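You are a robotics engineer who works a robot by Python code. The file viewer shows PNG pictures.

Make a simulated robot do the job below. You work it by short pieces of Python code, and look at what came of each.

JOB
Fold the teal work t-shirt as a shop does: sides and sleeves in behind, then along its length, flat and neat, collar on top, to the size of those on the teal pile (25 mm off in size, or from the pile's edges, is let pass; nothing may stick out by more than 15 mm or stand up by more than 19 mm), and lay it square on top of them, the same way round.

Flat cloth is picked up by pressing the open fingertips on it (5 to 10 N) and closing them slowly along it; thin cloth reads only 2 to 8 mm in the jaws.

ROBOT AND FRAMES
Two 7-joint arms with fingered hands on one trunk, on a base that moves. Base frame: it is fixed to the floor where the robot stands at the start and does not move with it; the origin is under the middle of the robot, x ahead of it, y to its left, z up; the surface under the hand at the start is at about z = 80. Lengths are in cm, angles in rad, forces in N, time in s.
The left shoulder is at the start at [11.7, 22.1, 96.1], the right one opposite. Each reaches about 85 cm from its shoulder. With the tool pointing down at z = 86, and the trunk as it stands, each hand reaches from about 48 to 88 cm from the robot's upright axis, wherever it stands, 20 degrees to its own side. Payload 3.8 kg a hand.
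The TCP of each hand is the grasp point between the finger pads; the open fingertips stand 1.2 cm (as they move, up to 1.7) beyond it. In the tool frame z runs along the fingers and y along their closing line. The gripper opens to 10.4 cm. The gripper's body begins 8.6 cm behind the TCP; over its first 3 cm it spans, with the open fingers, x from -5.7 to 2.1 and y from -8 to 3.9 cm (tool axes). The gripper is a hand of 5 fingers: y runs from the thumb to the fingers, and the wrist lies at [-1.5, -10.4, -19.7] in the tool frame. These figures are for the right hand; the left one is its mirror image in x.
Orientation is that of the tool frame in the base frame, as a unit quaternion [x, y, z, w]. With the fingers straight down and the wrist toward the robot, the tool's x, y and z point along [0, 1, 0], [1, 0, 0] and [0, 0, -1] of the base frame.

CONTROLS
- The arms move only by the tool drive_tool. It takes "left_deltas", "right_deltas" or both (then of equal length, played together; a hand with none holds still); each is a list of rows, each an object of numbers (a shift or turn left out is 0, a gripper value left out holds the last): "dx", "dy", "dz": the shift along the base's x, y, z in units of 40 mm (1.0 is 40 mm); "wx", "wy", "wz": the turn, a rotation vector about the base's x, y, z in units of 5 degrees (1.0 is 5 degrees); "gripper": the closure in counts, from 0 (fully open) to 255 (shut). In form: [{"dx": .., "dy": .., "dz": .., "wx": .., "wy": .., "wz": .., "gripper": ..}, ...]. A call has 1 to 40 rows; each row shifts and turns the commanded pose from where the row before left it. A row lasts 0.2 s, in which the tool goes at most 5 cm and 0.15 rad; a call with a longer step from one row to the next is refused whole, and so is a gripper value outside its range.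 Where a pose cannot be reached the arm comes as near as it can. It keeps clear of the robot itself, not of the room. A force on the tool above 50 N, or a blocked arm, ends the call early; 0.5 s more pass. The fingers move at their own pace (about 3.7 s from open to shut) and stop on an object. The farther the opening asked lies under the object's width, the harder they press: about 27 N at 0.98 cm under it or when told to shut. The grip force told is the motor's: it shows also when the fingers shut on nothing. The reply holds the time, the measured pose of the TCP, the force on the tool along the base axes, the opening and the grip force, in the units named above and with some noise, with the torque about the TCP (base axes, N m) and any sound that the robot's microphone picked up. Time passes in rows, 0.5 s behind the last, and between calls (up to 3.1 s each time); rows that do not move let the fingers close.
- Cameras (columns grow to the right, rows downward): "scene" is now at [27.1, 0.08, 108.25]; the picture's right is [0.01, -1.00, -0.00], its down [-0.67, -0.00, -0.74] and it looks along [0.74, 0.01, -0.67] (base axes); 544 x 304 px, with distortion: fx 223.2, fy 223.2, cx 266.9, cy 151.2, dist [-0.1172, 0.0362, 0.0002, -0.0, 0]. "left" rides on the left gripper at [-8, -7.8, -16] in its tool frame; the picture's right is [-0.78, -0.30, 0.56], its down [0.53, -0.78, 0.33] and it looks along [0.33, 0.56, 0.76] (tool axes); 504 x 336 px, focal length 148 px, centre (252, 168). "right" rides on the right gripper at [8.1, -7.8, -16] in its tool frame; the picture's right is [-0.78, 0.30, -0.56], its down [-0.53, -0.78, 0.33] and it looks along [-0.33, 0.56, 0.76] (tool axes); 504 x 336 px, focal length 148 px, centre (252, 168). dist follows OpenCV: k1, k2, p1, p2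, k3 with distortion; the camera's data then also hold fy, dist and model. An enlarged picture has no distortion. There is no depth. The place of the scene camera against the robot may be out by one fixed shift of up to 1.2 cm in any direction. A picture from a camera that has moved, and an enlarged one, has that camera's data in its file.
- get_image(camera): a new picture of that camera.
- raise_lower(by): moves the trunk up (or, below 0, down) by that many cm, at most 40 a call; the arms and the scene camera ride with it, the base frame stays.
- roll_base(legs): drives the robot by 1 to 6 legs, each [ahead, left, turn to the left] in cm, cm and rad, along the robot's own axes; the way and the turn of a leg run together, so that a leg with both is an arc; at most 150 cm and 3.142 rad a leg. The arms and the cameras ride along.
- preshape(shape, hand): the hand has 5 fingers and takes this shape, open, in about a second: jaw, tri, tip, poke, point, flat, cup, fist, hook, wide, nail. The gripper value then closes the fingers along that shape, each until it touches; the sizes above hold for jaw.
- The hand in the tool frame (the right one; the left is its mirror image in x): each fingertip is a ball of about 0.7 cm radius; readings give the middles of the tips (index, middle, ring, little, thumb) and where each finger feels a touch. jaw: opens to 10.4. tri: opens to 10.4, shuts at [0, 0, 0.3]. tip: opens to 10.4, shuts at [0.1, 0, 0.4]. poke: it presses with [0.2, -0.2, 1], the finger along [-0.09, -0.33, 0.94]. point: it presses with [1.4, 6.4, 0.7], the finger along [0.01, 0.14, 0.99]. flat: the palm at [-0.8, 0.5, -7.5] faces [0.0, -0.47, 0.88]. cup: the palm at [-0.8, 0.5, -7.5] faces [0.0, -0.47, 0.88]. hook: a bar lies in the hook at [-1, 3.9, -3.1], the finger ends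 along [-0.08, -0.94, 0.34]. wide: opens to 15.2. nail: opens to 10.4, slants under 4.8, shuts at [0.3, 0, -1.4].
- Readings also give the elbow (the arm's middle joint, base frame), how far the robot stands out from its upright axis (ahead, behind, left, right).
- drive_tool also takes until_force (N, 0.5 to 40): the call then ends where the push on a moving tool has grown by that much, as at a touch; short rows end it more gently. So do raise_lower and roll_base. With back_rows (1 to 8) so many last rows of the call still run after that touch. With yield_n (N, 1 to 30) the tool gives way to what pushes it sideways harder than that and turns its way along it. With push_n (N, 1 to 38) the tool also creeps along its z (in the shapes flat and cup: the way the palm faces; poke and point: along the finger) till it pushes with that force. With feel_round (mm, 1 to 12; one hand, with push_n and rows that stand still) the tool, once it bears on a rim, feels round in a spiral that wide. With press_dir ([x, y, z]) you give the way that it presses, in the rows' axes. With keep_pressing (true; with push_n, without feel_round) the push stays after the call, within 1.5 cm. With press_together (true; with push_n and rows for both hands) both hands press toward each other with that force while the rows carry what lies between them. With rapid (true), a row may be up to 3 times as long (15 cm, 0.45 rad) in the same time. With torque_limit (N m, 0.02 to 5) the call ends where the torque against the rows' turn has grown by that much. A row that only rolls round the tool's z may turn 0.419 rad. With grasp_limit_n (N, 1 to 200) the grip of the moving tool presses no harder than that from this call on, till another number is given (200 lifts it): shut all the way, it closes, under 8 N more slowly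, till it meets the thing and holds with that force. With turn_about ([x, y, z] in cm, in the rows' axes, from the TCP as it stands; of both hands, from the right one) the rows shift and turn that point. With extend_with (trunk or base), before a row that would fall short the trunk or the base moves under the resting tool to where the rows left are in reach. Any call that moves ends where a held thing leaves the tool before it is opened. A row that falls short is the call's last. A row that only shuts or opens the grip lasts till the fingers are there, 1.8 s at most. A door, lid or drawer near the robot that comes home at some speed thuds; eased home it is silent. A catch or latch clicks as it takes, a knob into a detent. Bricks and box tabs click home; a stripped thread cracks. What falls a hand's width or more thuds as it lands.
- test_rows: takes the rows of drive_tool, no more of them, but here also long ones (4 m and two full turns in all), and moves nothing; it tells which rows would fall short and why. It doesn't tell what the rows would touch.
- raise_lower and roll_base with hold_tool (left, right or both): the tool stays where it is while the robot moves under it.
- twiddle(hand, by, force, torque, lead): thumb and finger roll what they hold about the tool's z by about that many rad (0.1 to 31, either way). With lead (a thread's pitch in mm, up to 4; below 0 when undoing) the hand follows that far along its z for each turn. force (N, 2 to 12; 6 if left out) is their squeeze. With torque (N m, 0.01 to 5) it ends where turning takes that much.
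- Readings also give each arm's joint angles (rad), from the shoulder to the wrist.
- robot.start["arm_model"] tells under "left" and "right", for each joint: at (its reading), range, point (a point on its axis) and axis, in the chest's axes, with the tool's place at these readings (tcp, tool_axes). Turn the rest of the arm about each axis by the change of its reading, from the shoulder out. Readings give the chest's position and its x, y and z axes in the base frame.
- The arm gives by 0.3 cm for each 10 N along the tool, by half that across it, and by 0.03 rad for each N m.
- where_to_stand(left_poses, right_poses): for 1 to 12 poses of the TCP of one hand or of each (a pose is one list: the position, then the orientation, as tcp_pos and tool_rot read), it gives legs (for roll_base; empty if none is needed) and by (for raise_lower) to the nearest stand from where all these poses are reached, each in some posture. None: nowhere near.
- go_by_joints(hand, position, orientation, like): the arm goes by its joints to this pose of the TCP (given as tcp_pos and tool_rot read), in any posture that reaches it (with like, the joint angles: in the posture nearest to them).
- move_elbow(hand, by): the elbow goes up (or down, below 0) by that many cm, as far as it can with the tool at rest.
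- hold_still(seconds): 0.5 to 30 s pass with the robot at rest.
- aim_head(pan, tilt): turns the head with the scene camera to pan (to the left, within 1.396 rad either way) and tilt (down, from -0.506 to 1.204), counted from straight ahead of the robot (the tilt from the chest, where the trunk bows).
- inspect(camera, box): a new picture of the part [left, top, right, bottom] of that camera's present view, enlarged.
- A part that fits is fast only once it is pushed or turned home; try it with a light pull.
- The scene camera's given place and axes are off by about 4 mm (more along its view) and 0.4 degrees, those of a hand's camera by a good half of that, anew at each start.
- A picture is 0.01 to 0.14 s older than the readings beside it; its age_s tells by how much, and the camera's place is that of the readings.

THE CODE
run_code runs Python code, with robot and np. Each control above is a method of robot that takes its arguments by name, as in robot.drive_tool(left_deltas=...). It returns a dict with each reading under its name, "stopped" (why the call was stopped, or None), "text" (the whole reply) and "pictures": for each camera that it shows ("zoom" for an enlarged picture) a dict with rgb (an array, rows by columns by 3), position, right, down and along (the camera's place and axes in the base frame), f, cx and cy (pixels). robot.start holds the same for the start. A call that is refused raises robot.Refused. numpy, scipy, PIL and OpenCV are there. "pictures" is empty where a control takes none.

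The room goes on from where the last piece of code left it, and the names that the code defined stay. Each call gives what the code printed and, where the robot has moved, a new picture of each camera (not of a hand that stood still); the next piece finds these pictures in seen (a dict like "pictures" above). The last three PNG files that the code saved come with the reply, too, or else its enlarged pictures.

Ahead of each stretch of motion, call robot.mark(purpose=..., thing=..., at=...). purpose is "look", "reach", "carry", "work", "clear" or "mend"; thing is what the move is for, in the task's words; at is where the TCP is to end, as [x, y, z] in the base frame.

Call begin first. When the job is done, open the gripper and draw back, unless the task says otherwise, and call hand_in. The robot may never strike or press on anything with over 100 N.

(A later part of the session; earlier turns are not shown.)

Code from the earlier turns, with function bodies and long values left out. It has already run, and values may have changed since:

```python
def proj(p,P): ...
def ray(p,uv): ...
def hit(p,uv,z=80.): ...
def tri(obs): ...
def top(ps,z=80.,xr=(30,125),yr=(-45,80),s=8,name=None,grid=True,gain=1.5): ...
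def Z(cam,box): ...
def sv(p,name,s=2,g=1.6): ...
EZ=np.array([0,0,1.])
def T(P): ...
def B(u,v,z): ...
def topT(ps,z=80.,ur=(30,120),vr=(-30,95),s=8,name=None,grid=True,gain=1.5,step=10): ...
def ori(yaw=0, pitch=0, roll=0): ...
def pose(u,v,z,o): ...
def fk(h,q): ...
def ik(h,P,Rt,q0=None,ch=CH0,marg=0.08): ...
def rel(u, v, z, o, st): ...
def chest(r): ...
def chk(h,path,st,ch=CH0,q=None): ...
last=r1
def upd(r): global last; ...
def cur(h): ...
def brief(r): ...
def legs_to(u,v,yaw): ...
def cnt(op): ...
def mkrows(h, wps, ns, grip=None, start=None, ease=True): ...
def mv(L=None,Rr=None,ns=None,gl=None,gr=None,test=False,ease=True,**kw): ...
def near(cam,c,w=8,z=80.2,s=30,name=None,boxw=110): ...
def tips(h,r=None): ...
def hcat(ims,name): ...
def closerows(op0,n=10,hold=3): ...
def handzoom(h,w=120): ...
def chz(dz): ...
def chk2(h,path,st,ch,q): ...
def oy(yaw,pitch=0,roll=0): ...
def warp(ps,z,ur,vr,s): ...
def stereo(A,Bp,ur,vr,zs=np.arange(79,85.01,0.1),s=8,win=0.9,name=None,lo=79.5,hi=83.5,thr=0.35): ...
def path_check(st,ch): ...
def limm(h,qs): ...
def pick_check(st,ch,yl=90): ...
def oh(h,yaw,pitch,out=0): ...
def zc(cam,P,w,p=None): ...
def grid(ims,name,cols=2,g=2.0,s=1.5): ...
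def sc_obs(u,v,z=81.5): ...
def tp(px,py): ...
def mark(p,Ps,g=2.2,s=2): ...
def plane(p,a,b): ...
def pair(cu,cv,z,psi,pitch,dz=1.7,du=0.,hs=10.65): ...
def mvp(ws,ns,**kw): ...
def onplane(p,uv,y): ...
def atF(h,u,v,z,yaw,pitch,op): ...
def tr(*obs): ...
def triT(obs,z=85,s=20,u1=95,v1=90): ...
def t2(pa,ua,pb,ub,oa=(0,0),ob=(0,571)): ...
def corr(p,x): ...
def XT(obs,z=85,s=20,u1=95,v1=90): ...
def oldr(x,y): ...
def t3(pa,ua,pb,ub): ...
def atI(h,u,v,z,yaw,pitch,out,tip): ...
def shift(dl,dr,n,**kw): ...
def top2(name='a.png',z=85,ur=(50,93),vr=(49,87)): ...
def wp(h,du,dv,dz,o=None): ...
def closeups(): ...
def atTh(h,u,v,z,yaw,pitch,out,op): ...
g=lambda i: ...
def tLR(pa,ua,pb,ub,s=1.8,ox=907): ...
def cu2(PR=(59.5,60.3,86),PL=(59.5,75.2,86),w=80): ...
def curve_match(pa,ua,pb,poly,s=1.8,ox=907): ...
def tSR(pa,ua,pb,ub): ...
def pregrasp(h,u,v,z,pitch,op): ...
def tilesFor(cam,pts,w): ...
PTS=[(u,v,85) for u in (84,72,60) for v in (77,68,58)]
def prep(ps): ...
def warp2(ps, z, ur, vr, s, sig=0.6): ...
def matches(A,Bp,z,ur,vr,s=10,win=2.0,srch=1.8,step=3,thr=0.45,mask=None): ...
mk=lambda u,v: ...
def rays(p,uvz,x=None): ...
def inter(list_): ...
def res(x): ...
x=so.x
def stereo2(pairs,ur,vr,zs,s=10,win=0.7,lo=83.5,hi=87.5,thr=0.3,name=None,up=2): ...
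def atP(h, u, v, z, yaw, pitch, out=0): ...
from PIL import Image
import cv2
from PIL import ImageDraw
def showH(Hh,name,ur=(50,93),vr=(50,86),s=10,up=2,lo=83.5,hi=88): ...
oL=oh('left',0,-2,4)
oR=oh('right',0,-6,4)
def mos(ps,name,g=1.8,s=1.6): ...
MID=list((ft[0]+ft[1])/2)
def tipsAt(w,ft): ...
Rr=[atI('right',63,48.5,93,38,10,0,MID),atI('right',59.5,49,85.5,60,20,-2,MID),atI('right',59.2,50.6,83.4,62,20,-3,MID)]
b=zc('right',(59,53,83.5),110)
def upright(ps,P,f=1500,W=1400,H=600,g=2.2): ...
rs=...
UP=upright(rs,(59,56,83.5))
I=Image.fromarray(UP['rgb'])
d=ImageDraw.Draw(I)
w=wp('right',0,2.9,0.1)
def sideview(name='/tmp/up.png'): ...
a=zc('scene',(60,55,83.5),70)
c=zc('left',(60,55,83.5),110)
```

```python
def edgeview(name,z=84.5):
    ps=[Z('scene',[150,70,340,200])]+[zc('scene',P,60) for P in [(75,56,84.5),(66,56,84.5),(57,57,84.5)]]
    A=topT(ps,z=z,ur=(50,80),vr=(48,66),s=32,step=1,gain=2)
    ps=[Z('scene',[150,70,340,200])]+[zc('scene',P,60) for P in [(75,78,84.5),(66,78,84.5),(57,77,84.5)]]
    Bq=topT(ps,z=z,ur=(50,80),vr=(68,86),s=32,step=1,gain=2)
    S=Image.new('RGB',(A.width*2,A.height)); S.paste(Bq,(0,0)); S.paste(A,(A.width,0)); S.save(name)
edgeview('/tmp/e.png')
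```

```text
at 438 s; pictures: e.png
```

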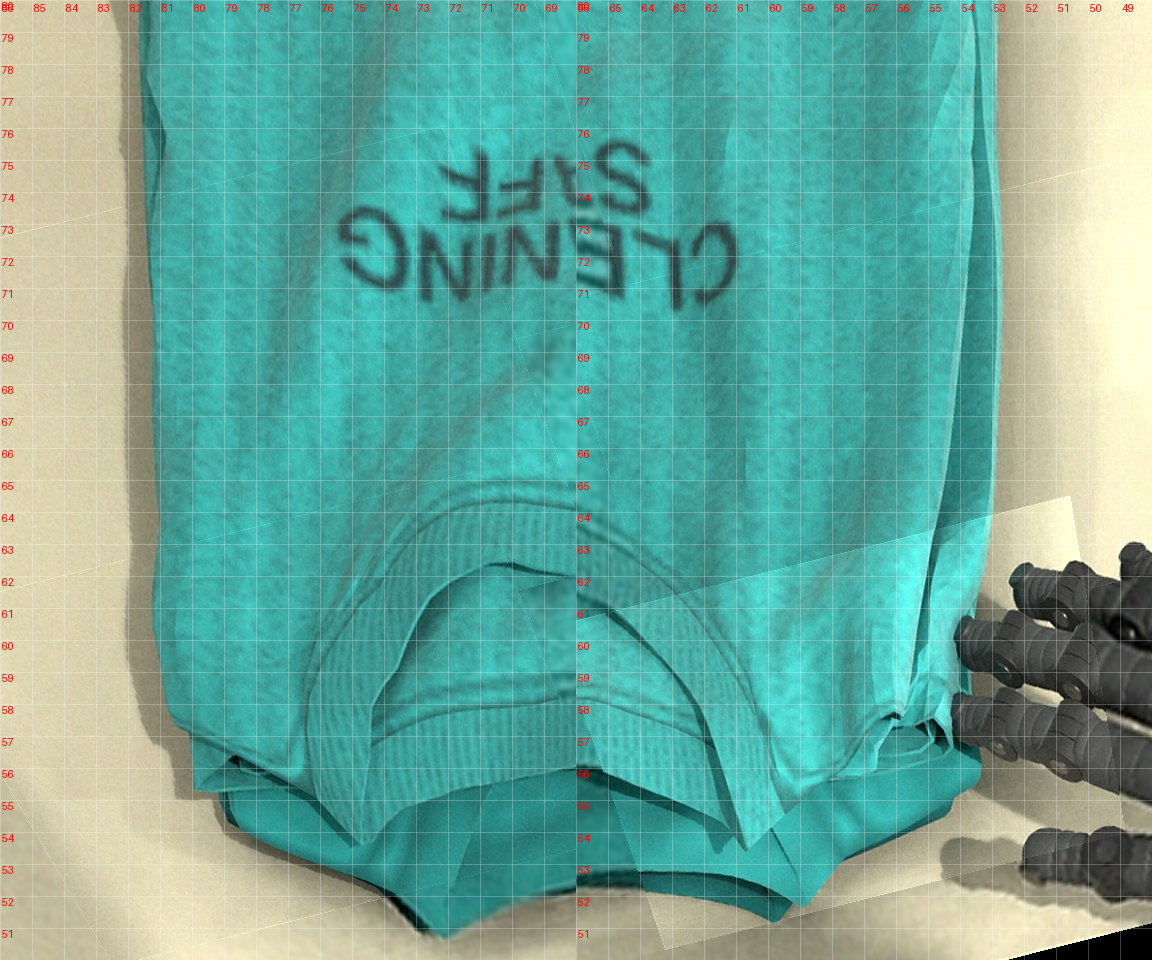

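```python
fl=np.array(last['left_fingertips']); print(fl)
MIDL=list((fl[0]+fl[1])/2)
for yaw,pit,out in [(-55,20,-3),(-50,20,-3),(-50,17,-3)]:
    w=atI('left',60,58.2,85.3,yaw,pit,out,MIDL); print(yaw,pit,out,np.round(w[:3],1)); print(tipsAt(w,fl).round(2).tolist(), 'cam',T(B(*w[:3])+w[3].apply([-8,-7.8,-16])),'wrist',T(B(*w[:3])+w[3].apply([1.5,-10.4,-19.7])))
yw,pt=-52,19
L=[atI('left',63,66,94,-30,9,0,MIDL),atI('left',60.3,59.2,88.3,yw,pt,-3,MIDL),atI('left',60.2,58.4,85.5,yw,pt,-3,MIDL),atI('left',60.2,56.9,85.0,yw,pt,-3,MIDL)]
mv(L,None,[7,6,4,5],test=True)
```

```text
[[-1.19  9.57 -2.6 ]
 [ 0.95 10.65 -1.9 ]
 [ 3.21  9.74 -2.44]
 [ 5.36  7.43 -3.25]
 [-4.02  5.66 -4.7 ]]
-55 20 -3 [55.2 65.5 79.7]
[[58.77, 58.07, 85.39], [61.24, 58.32, 85.21], [62.45, 60.49, 85.52], [62.75, 63.73, 85.59], [53.87, 59.95, 85.89]] cam [40.7  70.79 91.69] wrist [46.09 79.3  94.74]
-50 20 -3 [54.6 65.  79.7]
[[58.78, 57.96, 85.39], [61.23, 58.43, 85.21], [62.24, 60.69, 85.52], [62.25, 63.95, 85.59], [53.74, 59.4, 85.89]] cam [39.68 69.06 91.69] wrist [44.3  78.   94.74]
-50 17 -3 [54.4 65.3 80.2]
[[58.78, 57.97, 85.42], [61.22, 58.44, 85.18], [62.25, 60.69, 85.54], [62.26, 63.94, 85.74], [53.76, 59.38, 86.14]] cam [39.91 68.79 92.8 ] wrist [44.64 77.6  96.05]
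every row is in reach
left fingertips at the last pose, as now bent (base frame): [[70.7, 40.9, 85.0], [73.2, 40.8, 84.8], [74.8, 42.6, 85.1], [75.7, 45.8, 85.2], [66.3, 43.8, 85.6]]
at 438 s; pictures: scene
```

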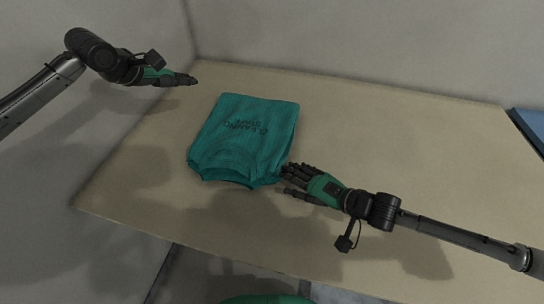

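```python
robot.mark(purpose='reach',thing='teal work t-shirt',at=[float(x) for x in B(*L[2][:3])])
r=mv(L[:3],None,[7,6,4])
print(tips('left'))
edgeview('/tmp/e.png'); UP3=sideview()
```

```text
t 441.9 stopped None stand [13.31 46.32] 14.1
  left [54.9 65.5 80.1] z [ 0.24 -0.22 -0.95] y [ 0.58 -0.75  0.32] F [0.0, -0.1, 0.2] open 0.0 grip 0.0 elb [ 16.47  91.87 104.2 ]
  right [55.25 45.74 77.99] z [ 0.2   0.28 -0.94] y [0.45 0.83 0.34] F [-0.6, -0.4, 0.3] open 9.59 grip 0.1 elb [ 34.72   3.7  106.21]
  | left joints allow a turn about the tool's z of: [2.967, 0.0]
  | stops so far: 1
[[58.89 58.16 85.58]
 [61.35 58.53 85.37]
 [62.46 60.74 85.7 ]
 [62.59 64.14 85.78]
 [53.92 59.79 86.16]]
at 442 s; pictures: scene, left, e.png, up.png
```

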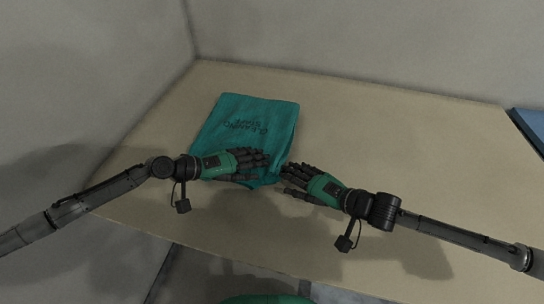

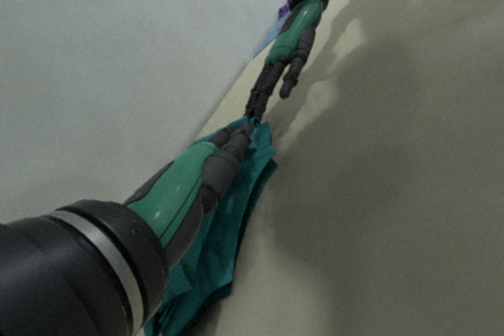

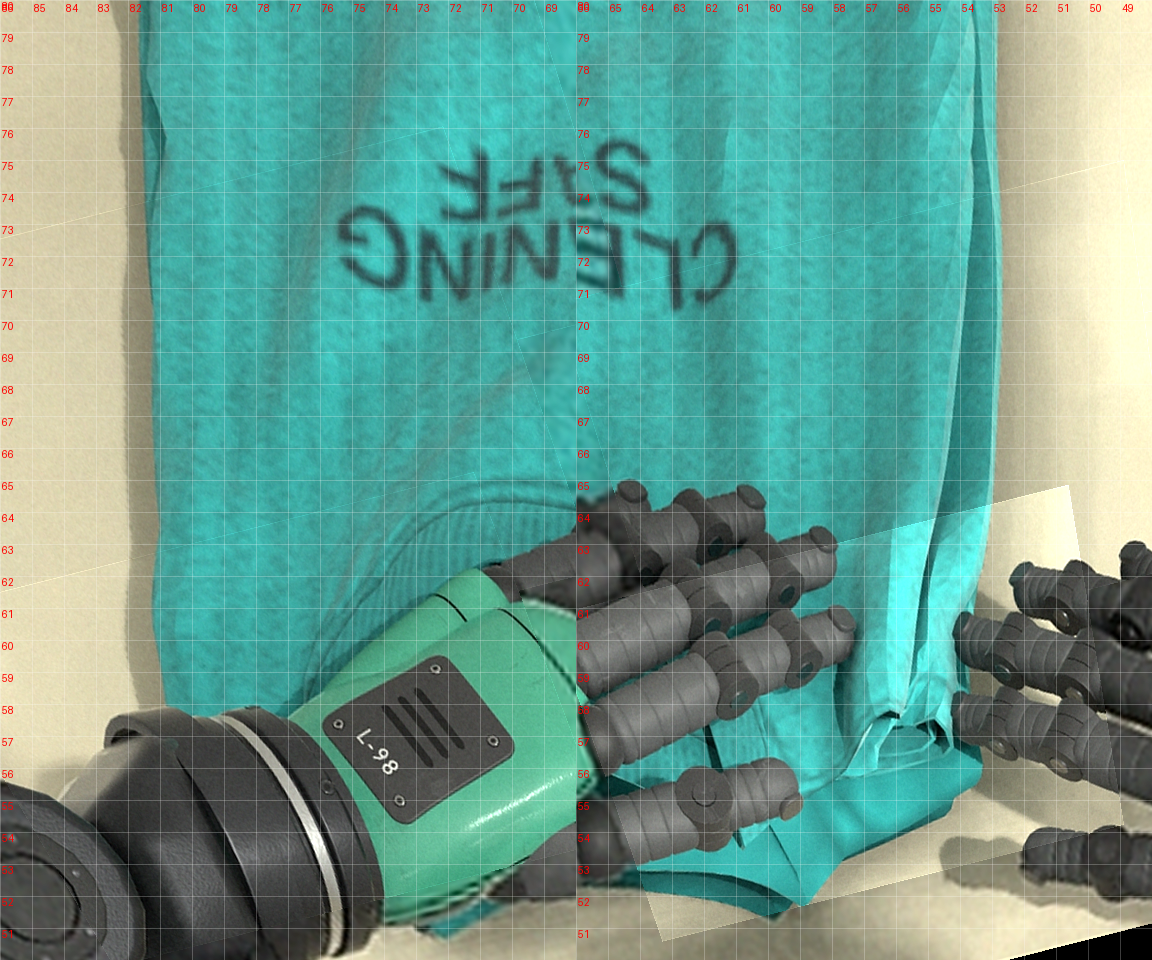

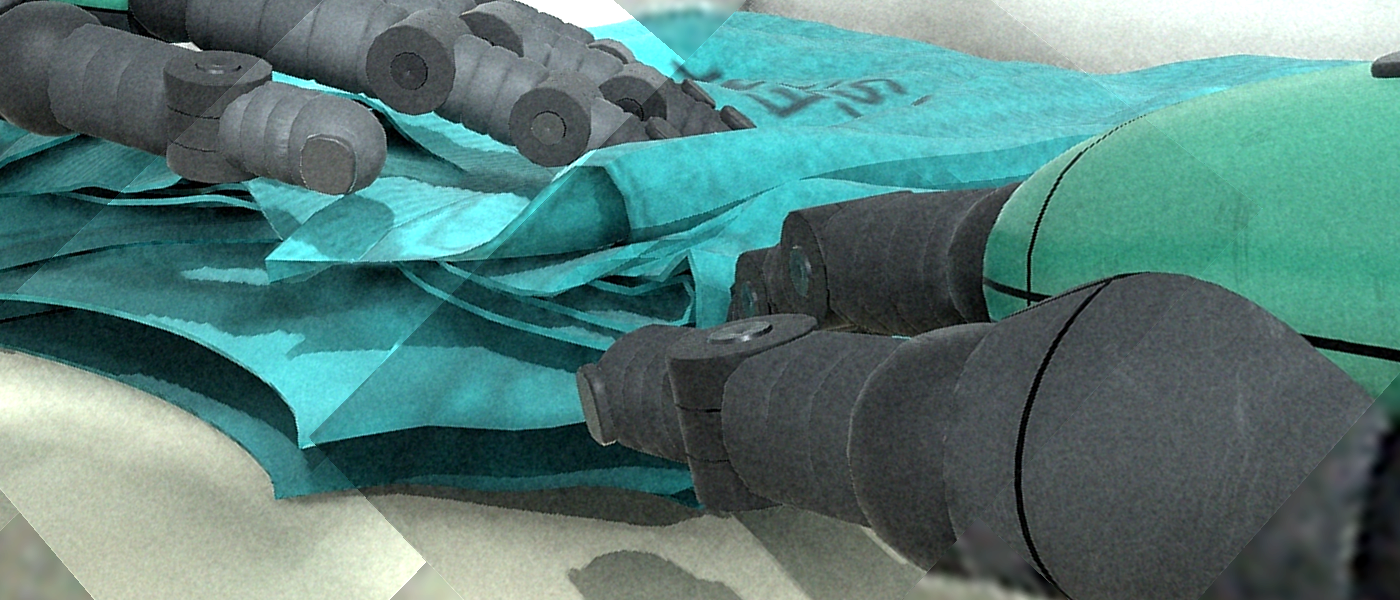

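```python
w=wp('left',0,-1.8,-0.8)
robot.mark(purpose='work',thing='teal work t-shirt',at=[float(x) for x in B(*w[:3])])
r=mv([wp('left',0,-0.9,-0.35),w],None,[3,4],until_force=5)
print(tips('left'))
edgeview('/tmp/e.png'); UP3=sideview()
```

```text
t 443.5 stopped None stand [13.31 46.32] 14.1
  left [54.92 63.75 79.28] z [ 0.24 -0.22 -0.94] y [ 0.58 -0.75  0.32] F [0.2, 0.9, 0.7] open 0.0 grip 0.1 elb [ 17.05  91.18 103.4 ]
  right [55.25 45.74 77.99] z [ 0.2   0.28 -0.94] y [0.45 0.83 0.34] F [-0.6, -0.6, 0.4] open 9.59 grip 0.2 elb [ 34.72   3.7  106.21]
  | left joints allow a turn about the tool's z of: [2.967, 0.0]
  | stops so far: 1
[[59.08 56.43 84.64]
 [61.43 56.94 84.6 ]
 [62.47 59.   84.89]
 [62.54 62.35 84.93]
 [53.93 58.06 85.35]]
at 444 s; pictures: scene, left, e.png, up.png
```

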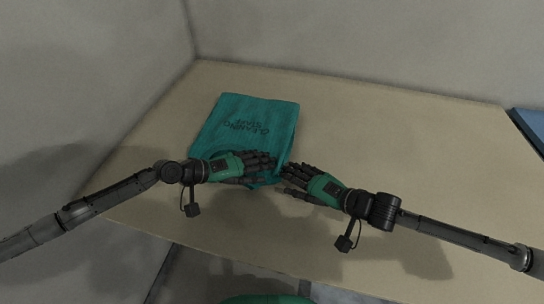

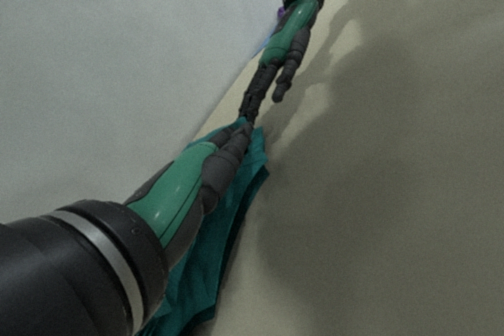

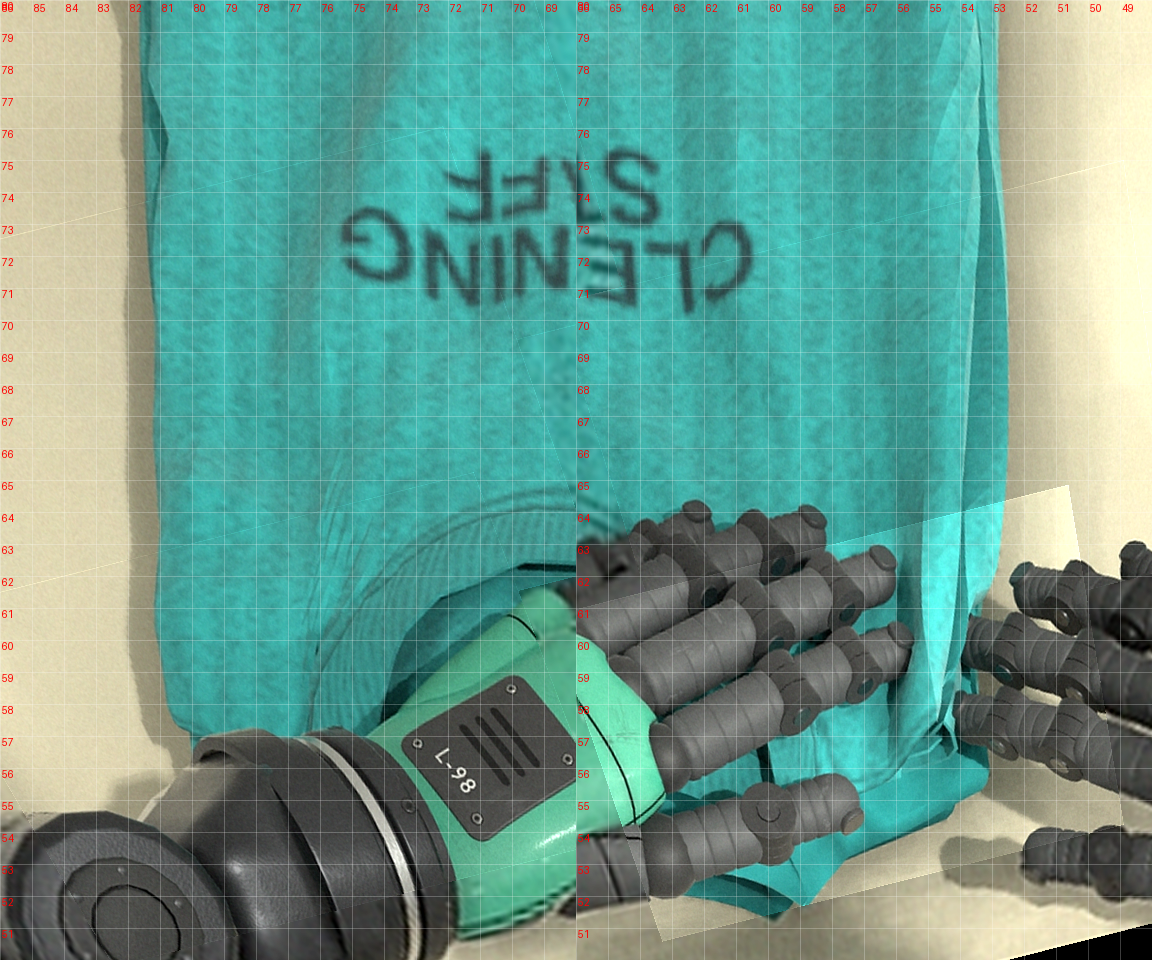

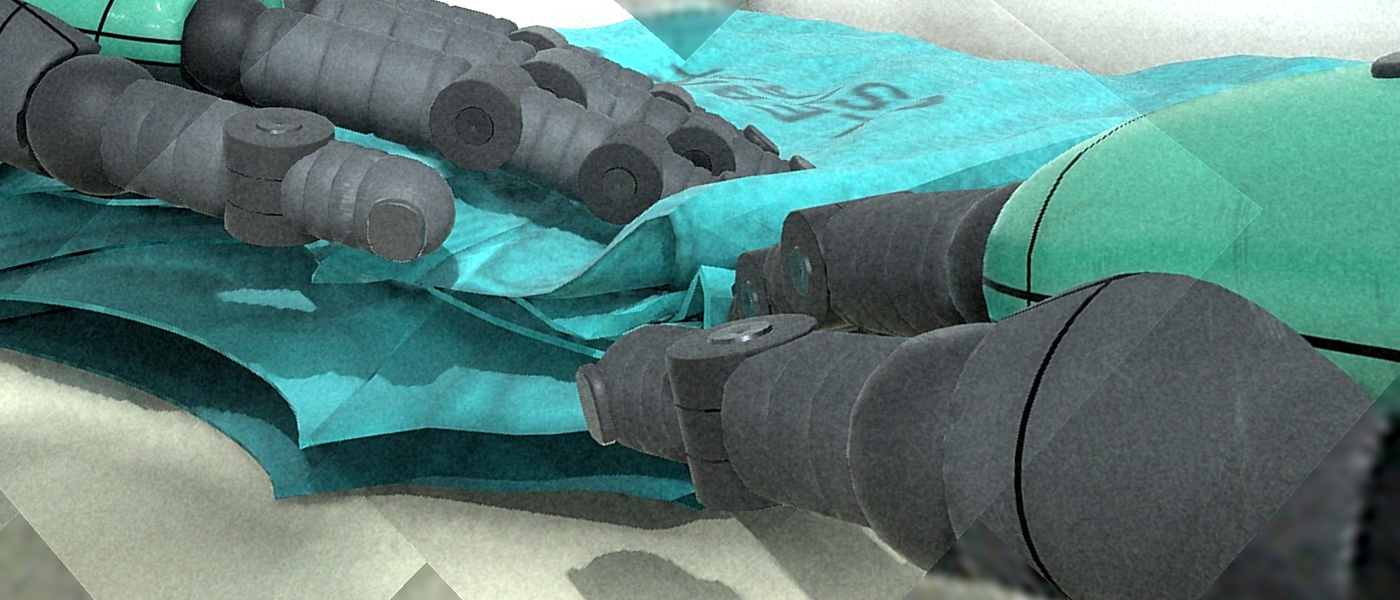

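```python
w=wp('left',0,-0.6,-0.7)
robot.mark(purpose='work',thing='teal work t-shirt',at=[float(x) for x in B(*w[:3])])
r=mv([w],None,[4],until_force=5)
print(tips('left'))
oc=cur('left')[1]
L=[wp('left',0,0,0),wp('left',0,0.3,4.5),(58,74,92,oh('left',-25,8,1)),(60,82,99,oL)]
Rr=[wp('right',0,-2.0,0),wp('right',0,-3.4,0),wp('right',0,-3.5,0),wp('right',0,-3.5,0)]
mv(L,Rr,[3,4,5,5],test=True)
```

```text
t 445.1 stopped None stand [13.31 46.32] 14.1
  left [54.97 63.13 78.7 ] z [ 0.24 -0.23 -0.94] y [ 0.58 -0.74  0.33] F [0.9, 2.6, 2.4] open 9.59 grip 0.0 elb [ 17.13  90.82 103.  ]
  right [55.23 45.7  77.95] z [ 0.2   0.28 -0.94] y [0.45 0.83 0.34] F [-1.4, -1.8, -0.5] open 0.0 grip 0.1 elb [ 34.72   3.7  106.21]
  | left joints allow a turn about the tool's z of: [2.967, 0.0]
  | stops so far: 1
[[59.07 55.94 84.3 ]
 [61.49 56.45 84.16]
 [62.53 58.47 84.37]
 [62.71 61.78 84.58]
 [54.   57.48 84.82]]
every row is in reach
left fingertips at the last pose, as now bent (base frame): [[87.0, 62.0, 101.0], [88.5, 63.9, 100.3], [88.1, 66.2, 100.6], [86.4, 68.9, 101.5], [82.5, 60.3, 103.6]]
right fingertips at the last pose, as now bent (base frame): [[68.3, 34.8, 83.4], [70.7, 34.2, 83.3], [71.7, 32.0, 83.7], [71.4, 28.6, 83.8], [63.1, 33.6, 84.1]]
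at 446 s; pictures: scene, left
```

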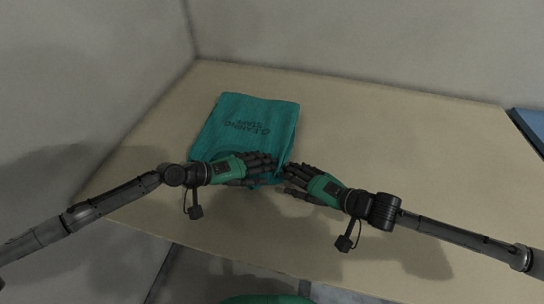

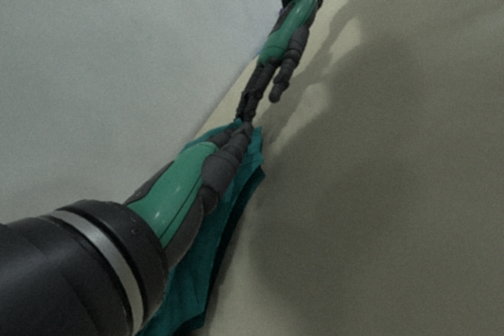

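```python
robot.mark(purpose='clear',thing='teal work t-shirt',at=[float(x) for x in B(*L[-1][:3])])
r=mv(L,Rr,[3,4,5,5])
edgeview('/tmp/e.png'); UP3=sideview()
sv(Z('scene',[160,75,330,195]),'/tmp/ov.png',s=2)
```

```text
t 450.2 stopped None stand [13.31 46.32] 14.1
  left [60.   82.   98.91] z [-0.05 -0.07 -1.  ] y [ 1.   -0.   -0.05] F [-0.2, -0.1, -0.1] open 0.0 grip 0.1 elb [ 19.85  94.87 111.7 ]
  right [55.28 42.32 77.96] z [ 0.2   0.28 -0.94] y [0.45 0.83 0.34] F [-0.5, 0.2, 0.1] open 0.0 grip 0.1 elb [ 33.91   1.96 108.4 ]
  | left joints allow a turn about the tool's z of: [2.094, -2.967]
  | right joints allow a turn about the tool's z of: [2.094, 0.0]
  | stops so far: 1
at 450 s; pictures: scene, right, left, e.png, up.png, ov.png
```

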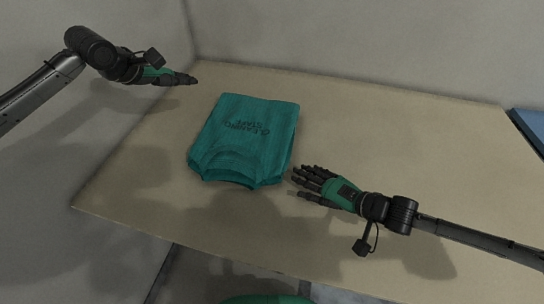

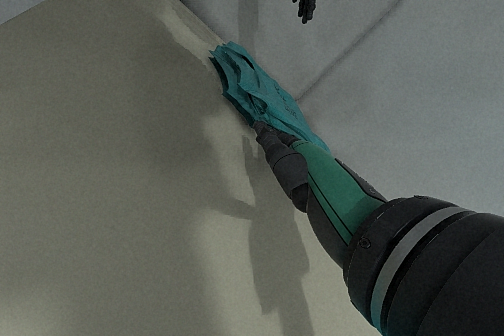

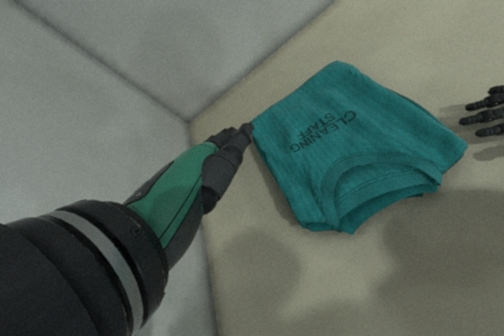

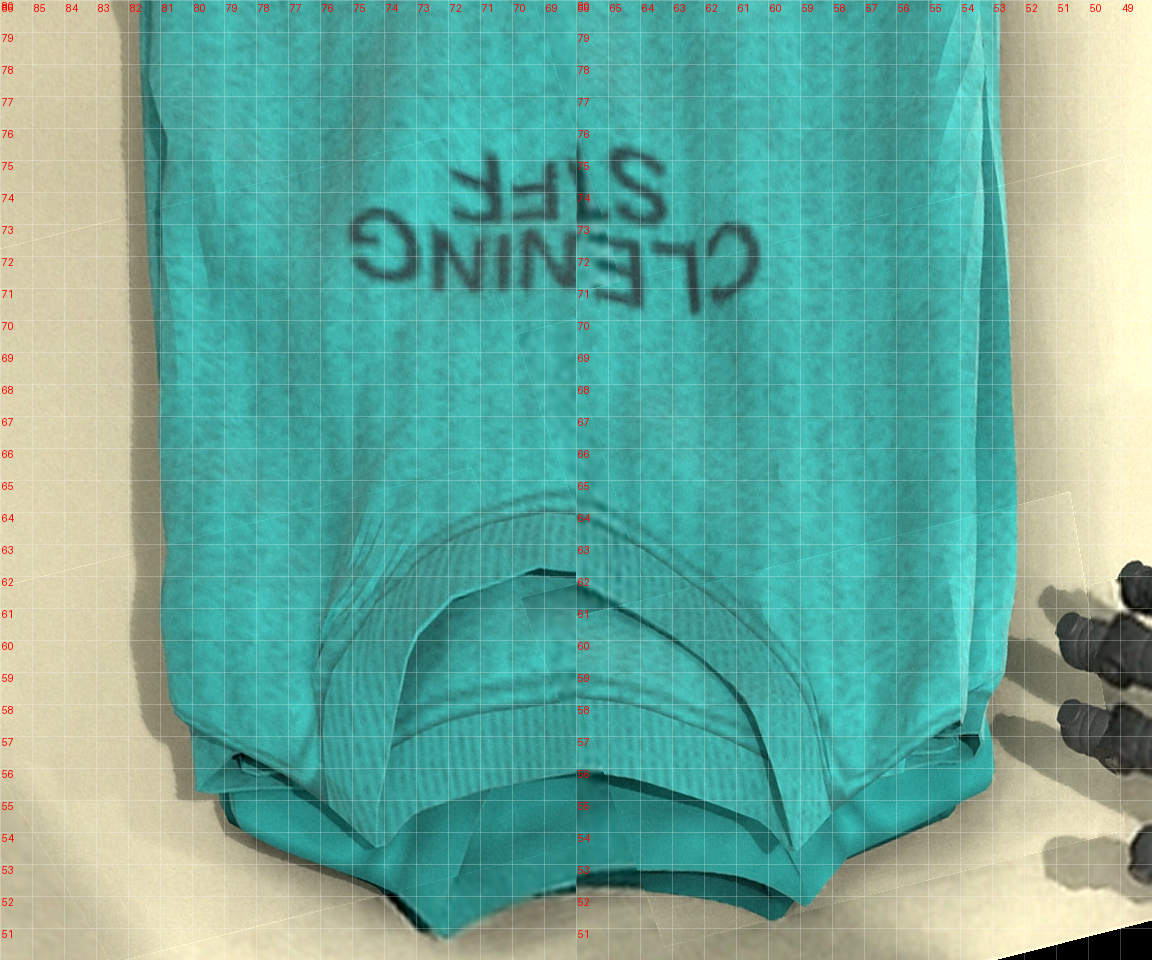

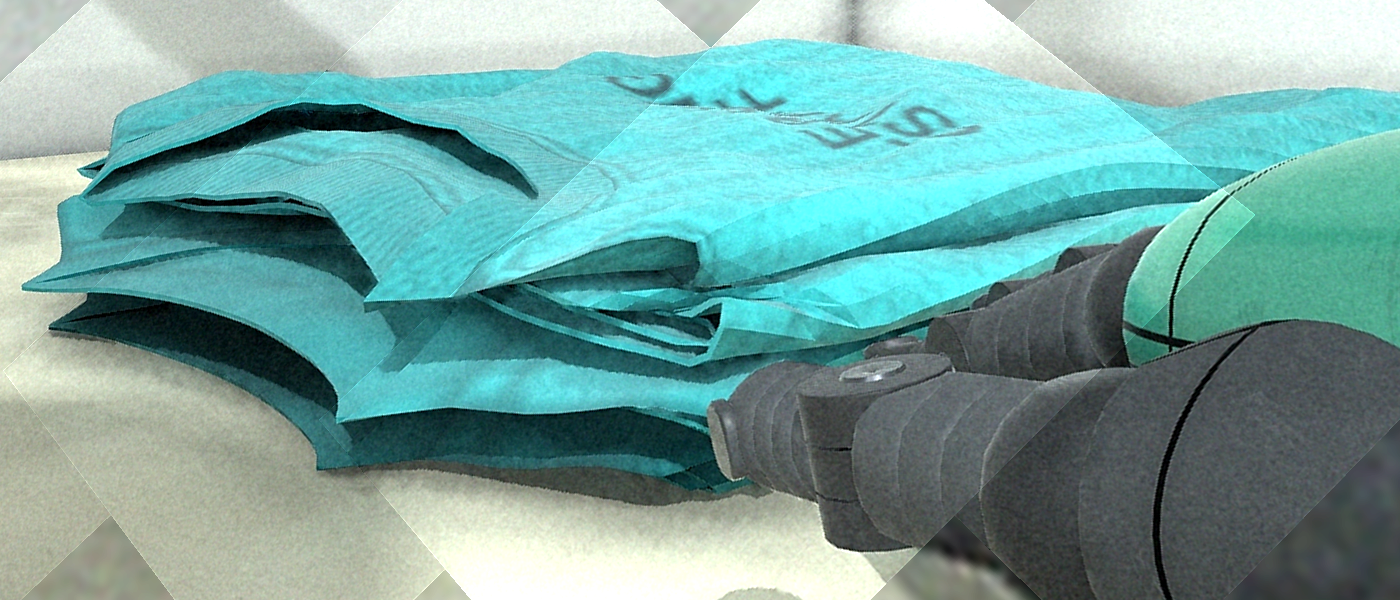

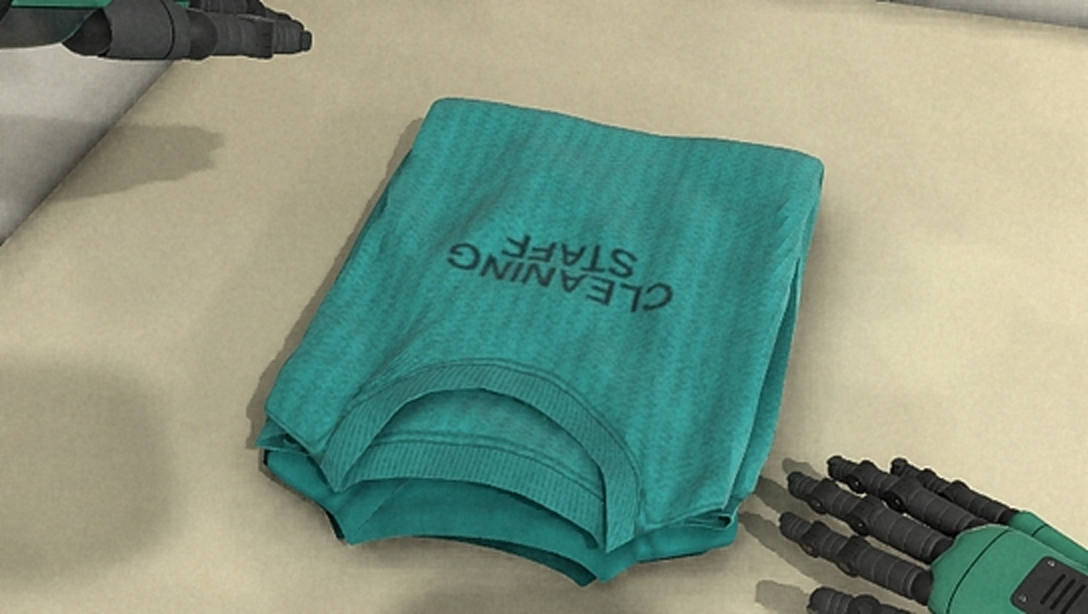

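```python
Rr=[atI('right',60,47.5,88.5,55,17,-2,MID),(57,49,91,oh('right',25,4,2)),(59,52.5,99,oR)]
mv(None,Rr,[4,5,6],test=True)
robot.mark(purpose='clear',thing='teal work t-shirt',at=[float(x) for x in B(*Rr[-1][:3])])
r=mv(None,Rr,[4,5,6])
LT4=tilesFor('left',PTS,110); RT4=tilesFor('right',PTS,110)
Lc4=[corr(p,x[:6]) for p in LT4[1:]]; Rc4=[corr(p,x[12:18]) for p in RT4[1:]]
H4,cf4,I=stereo2([(Rc4,Lc4,1.)],(50,93),(50,86),np.arange(80.5,88.6,0.1))
showH(H4,'/tmp/Ha.png')
_=top2('/tmp/top.png',z=84.7)
sub=H4[(93-87)*10:(93-58)*10,(86-79)*10:(86-56)*10]; c_=cf4[(93-87)*10:(93-58)*10,(86-79)*10:(86-56)*10]
print(np.percentile(sub[c_>0.4],[1,10,50,90,99]))
```

```text
every row is in reach
right fingertips at the last pose, as now bent (base frame): [[79.3, 35.6, 100.3], [80.0, 33.2, 99.7], [78.6, 31.2, 100.2], [75.8, 29.6, 101.2], [76.6, 39.1, 103.4]]
t 453.7 stopped None stand [13.31 46.32] 14.1
  left [59.99 82.01 98.87] z [-0.04 -0.07 -1.  ] y [ 1.   -0.01 -0.04] F [-0.1, 0.0, -0.1] open 0.0 grip 0.0 elb [ 19.93  94.88 111.69]
  right [58.93 52.46 99.11] z [-0.1   0.07 -0.99] y [ 0.99  0.   -0.1 ] F [-0.3, 0.1, 0.4] open 0.0 grip 0.0 elb [ 45.21  21.31 103.7 ]
  | right joints allow a turn about the tool's z of: [1.745, -4.189]
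  | stops so far: 1
[84.3 84.6 85.  85.6 87.7]
at 454 s; pictures: scene, right, Ha.png, top.png
```

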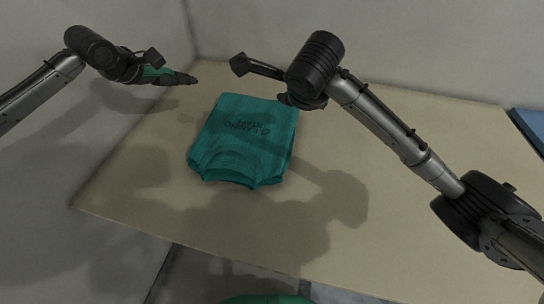

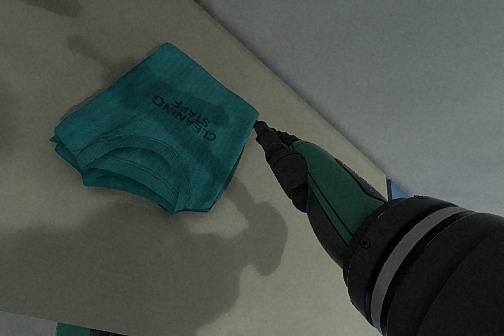

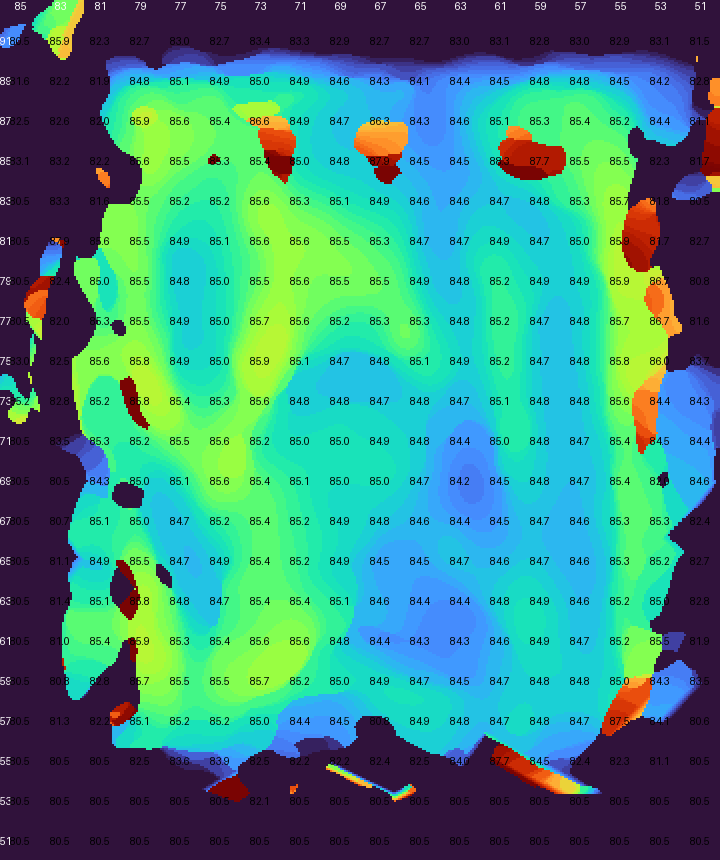

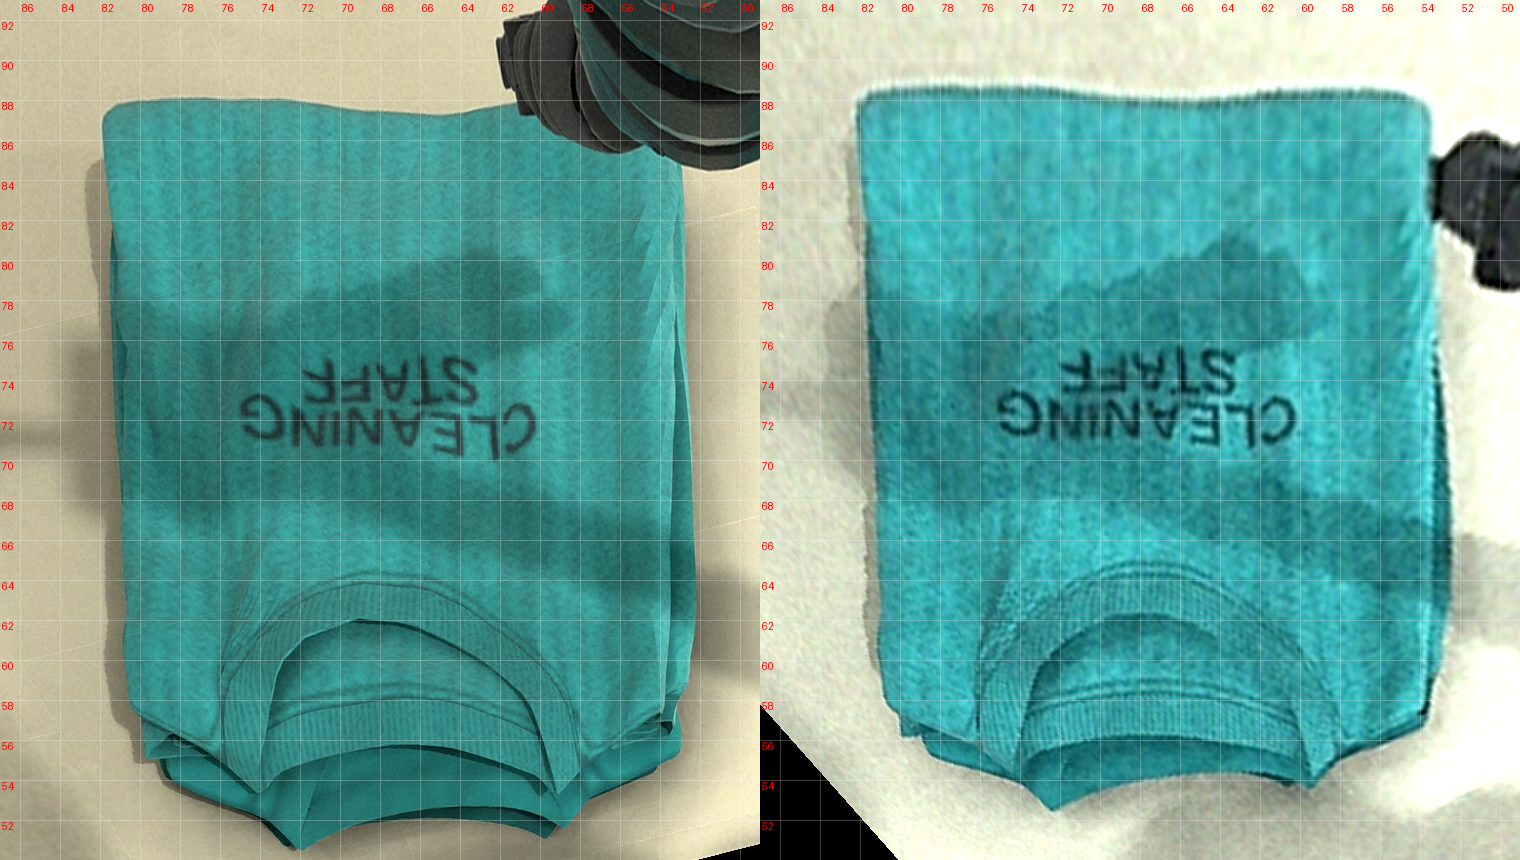

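```python
L=[(54,82,105,oL)]; Rr=[(53,49,105,oR)]
robot.mark(purpose='clear',thing='teal work t-shirt',at=[float(x) for x in B(*L[-1][:3])])
for h in ('left','right'): r=upd(robot.preshape(shape='jaw',hand=h))
mv(L,Rr,[6],test=True)
r=mv(L,Rr,[6],gl=0,gr=0)
sv(Z('scene',[160,75,330,195]),'/tmp/ov.png',s=2)
```

```text
every row is in reach
left fingertips at the last pose, as now bent (base frame): [[77.6, 64.8, 104.5], [78.0, 66.4, 104.3], [78.4, 68.0, 104.6], [78.6, 69.7, 106.4], [66.2, 68.2, 105.1]]
right fingertips at the last pose, as now bent (base frame): [[68.9, 34.2, 104.1], [68.5, 32.5, 103.9], [68.2, 31.0, 104.2], [67.7, 29.3, 106.0], [57.4, 36.4, 105.4]]
t 458.5 stopped None stand [13.31 46.32] 14.1
  left [ 53.99  82.06 104.99] z [-0.03 -0.06 -1.  ] y [ 1.    0.   -0.03] F [0.1, -0.1, -0.2] open 9.67 grip 0.0 elb [ 15.22  96.92 115.11]
  right [ 52.99  48.99 104.97] z [-0.1   0.07 -0.99] y [ 1.   -0.01 -0.1 ] F [0.0, 0.3, 0.1] open 10.37 grip 0.1 elb [ 48.26  16.5  111.6 ]
  | left joints allow a turn about the tool's z of: [3.142, -2.793]
  | right joints allow a turn about the tool's z of: [2.094, -4.363]
  | stops so far: 1
at 460 s; pictures: scene, right, left, ov.png
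```

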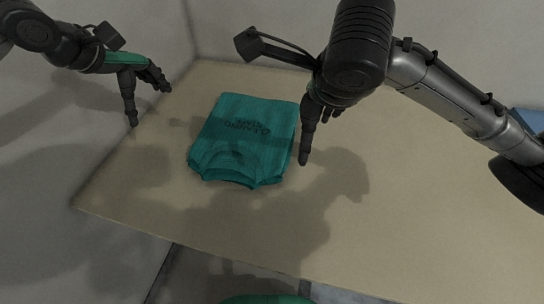

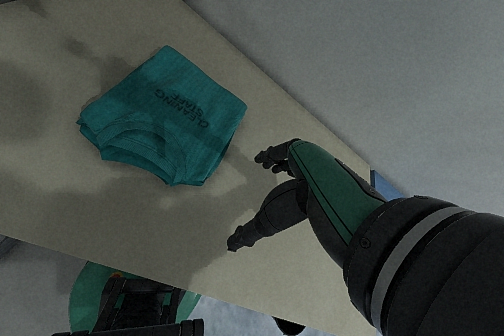

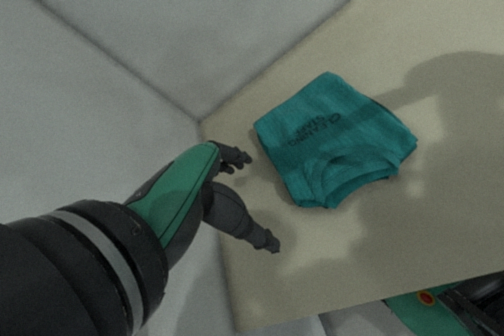

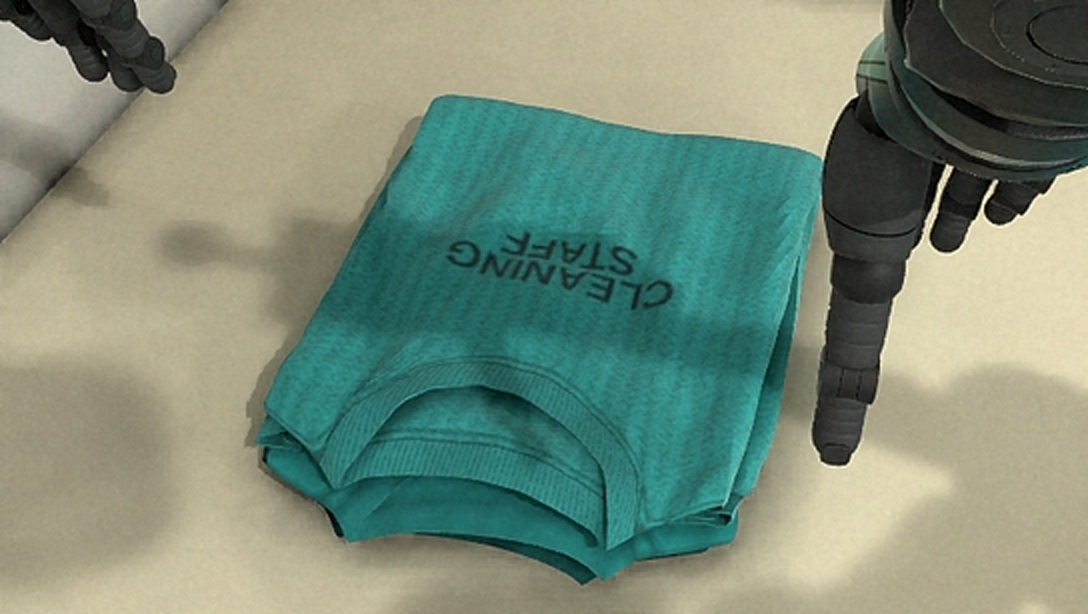

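```python
def hmap(name):
    LT=tilesFor('left',PTS,90); RT=tilesFor('right',PTS,90)
    H,cf,I=stereo2([([corr(p,x[12:18]) for p in RT[1:]],[corr(p,x[:6]) for p in LT[1:]],1.)],(50,93),(50,86),np.arange(83,88.1,0.1),win=0.9)
    showH(H,name); s=(slice((93-87)*10,(93-58)*10),slice((86-80)*10,(86-55)*10))
    print(np.percentile(H[s][cf[s]>0.4],[1,10,50,90,97,99])); return H
o1=Z('scene',[180,85,310,195])
H5=hmap('/tmp/H5.png')
r=upd(robot.hold_still(seconds=10))
H6=hmap('/tmp/H6.png')
o2=Z('scene',[180,85,310,195])
g=lambda p: cv2.cvtColor(p['rgb'],cv2.COLOR_RGB2GRAY)
fl_=cv2.calcOpticalFlowFarneback(g(o1),g(o2),None,0.5,2,25,3,7,1.5,0)
print(np.percentile(fl_[...,1],[1,5,50,95,99]), o1['f'])
```

```text
[83.7 85.  85.5 86.3 87.5 88. ]
[83.5 85.  85.5 86.3 87.6 88. ]
[-0.15572412 -0.09710013 -0.00081399  0.06342053  0.12323271] 607.5
at 504 s; pictures: scene, H5.png, H6.png
```

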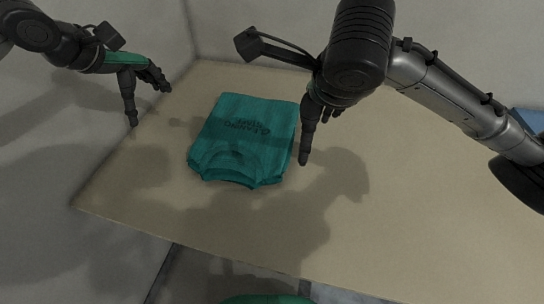

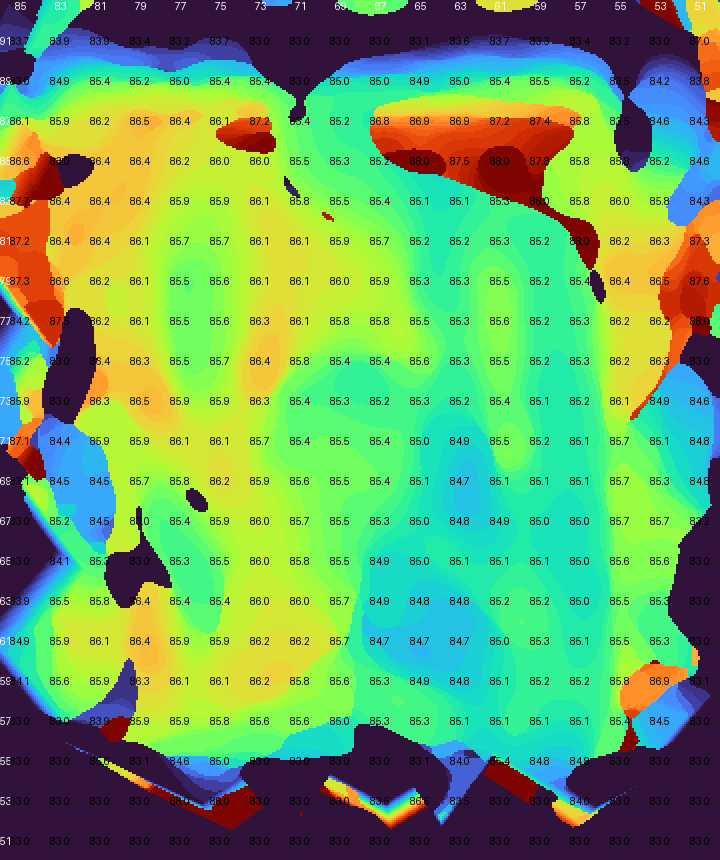

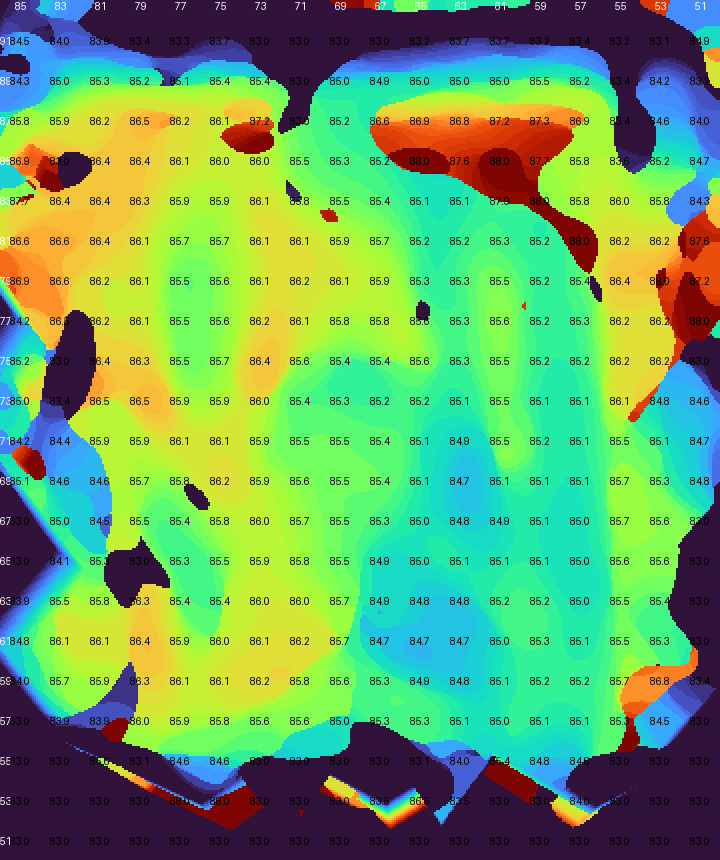

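Request:
hand_in()

```text
Handed in.
```

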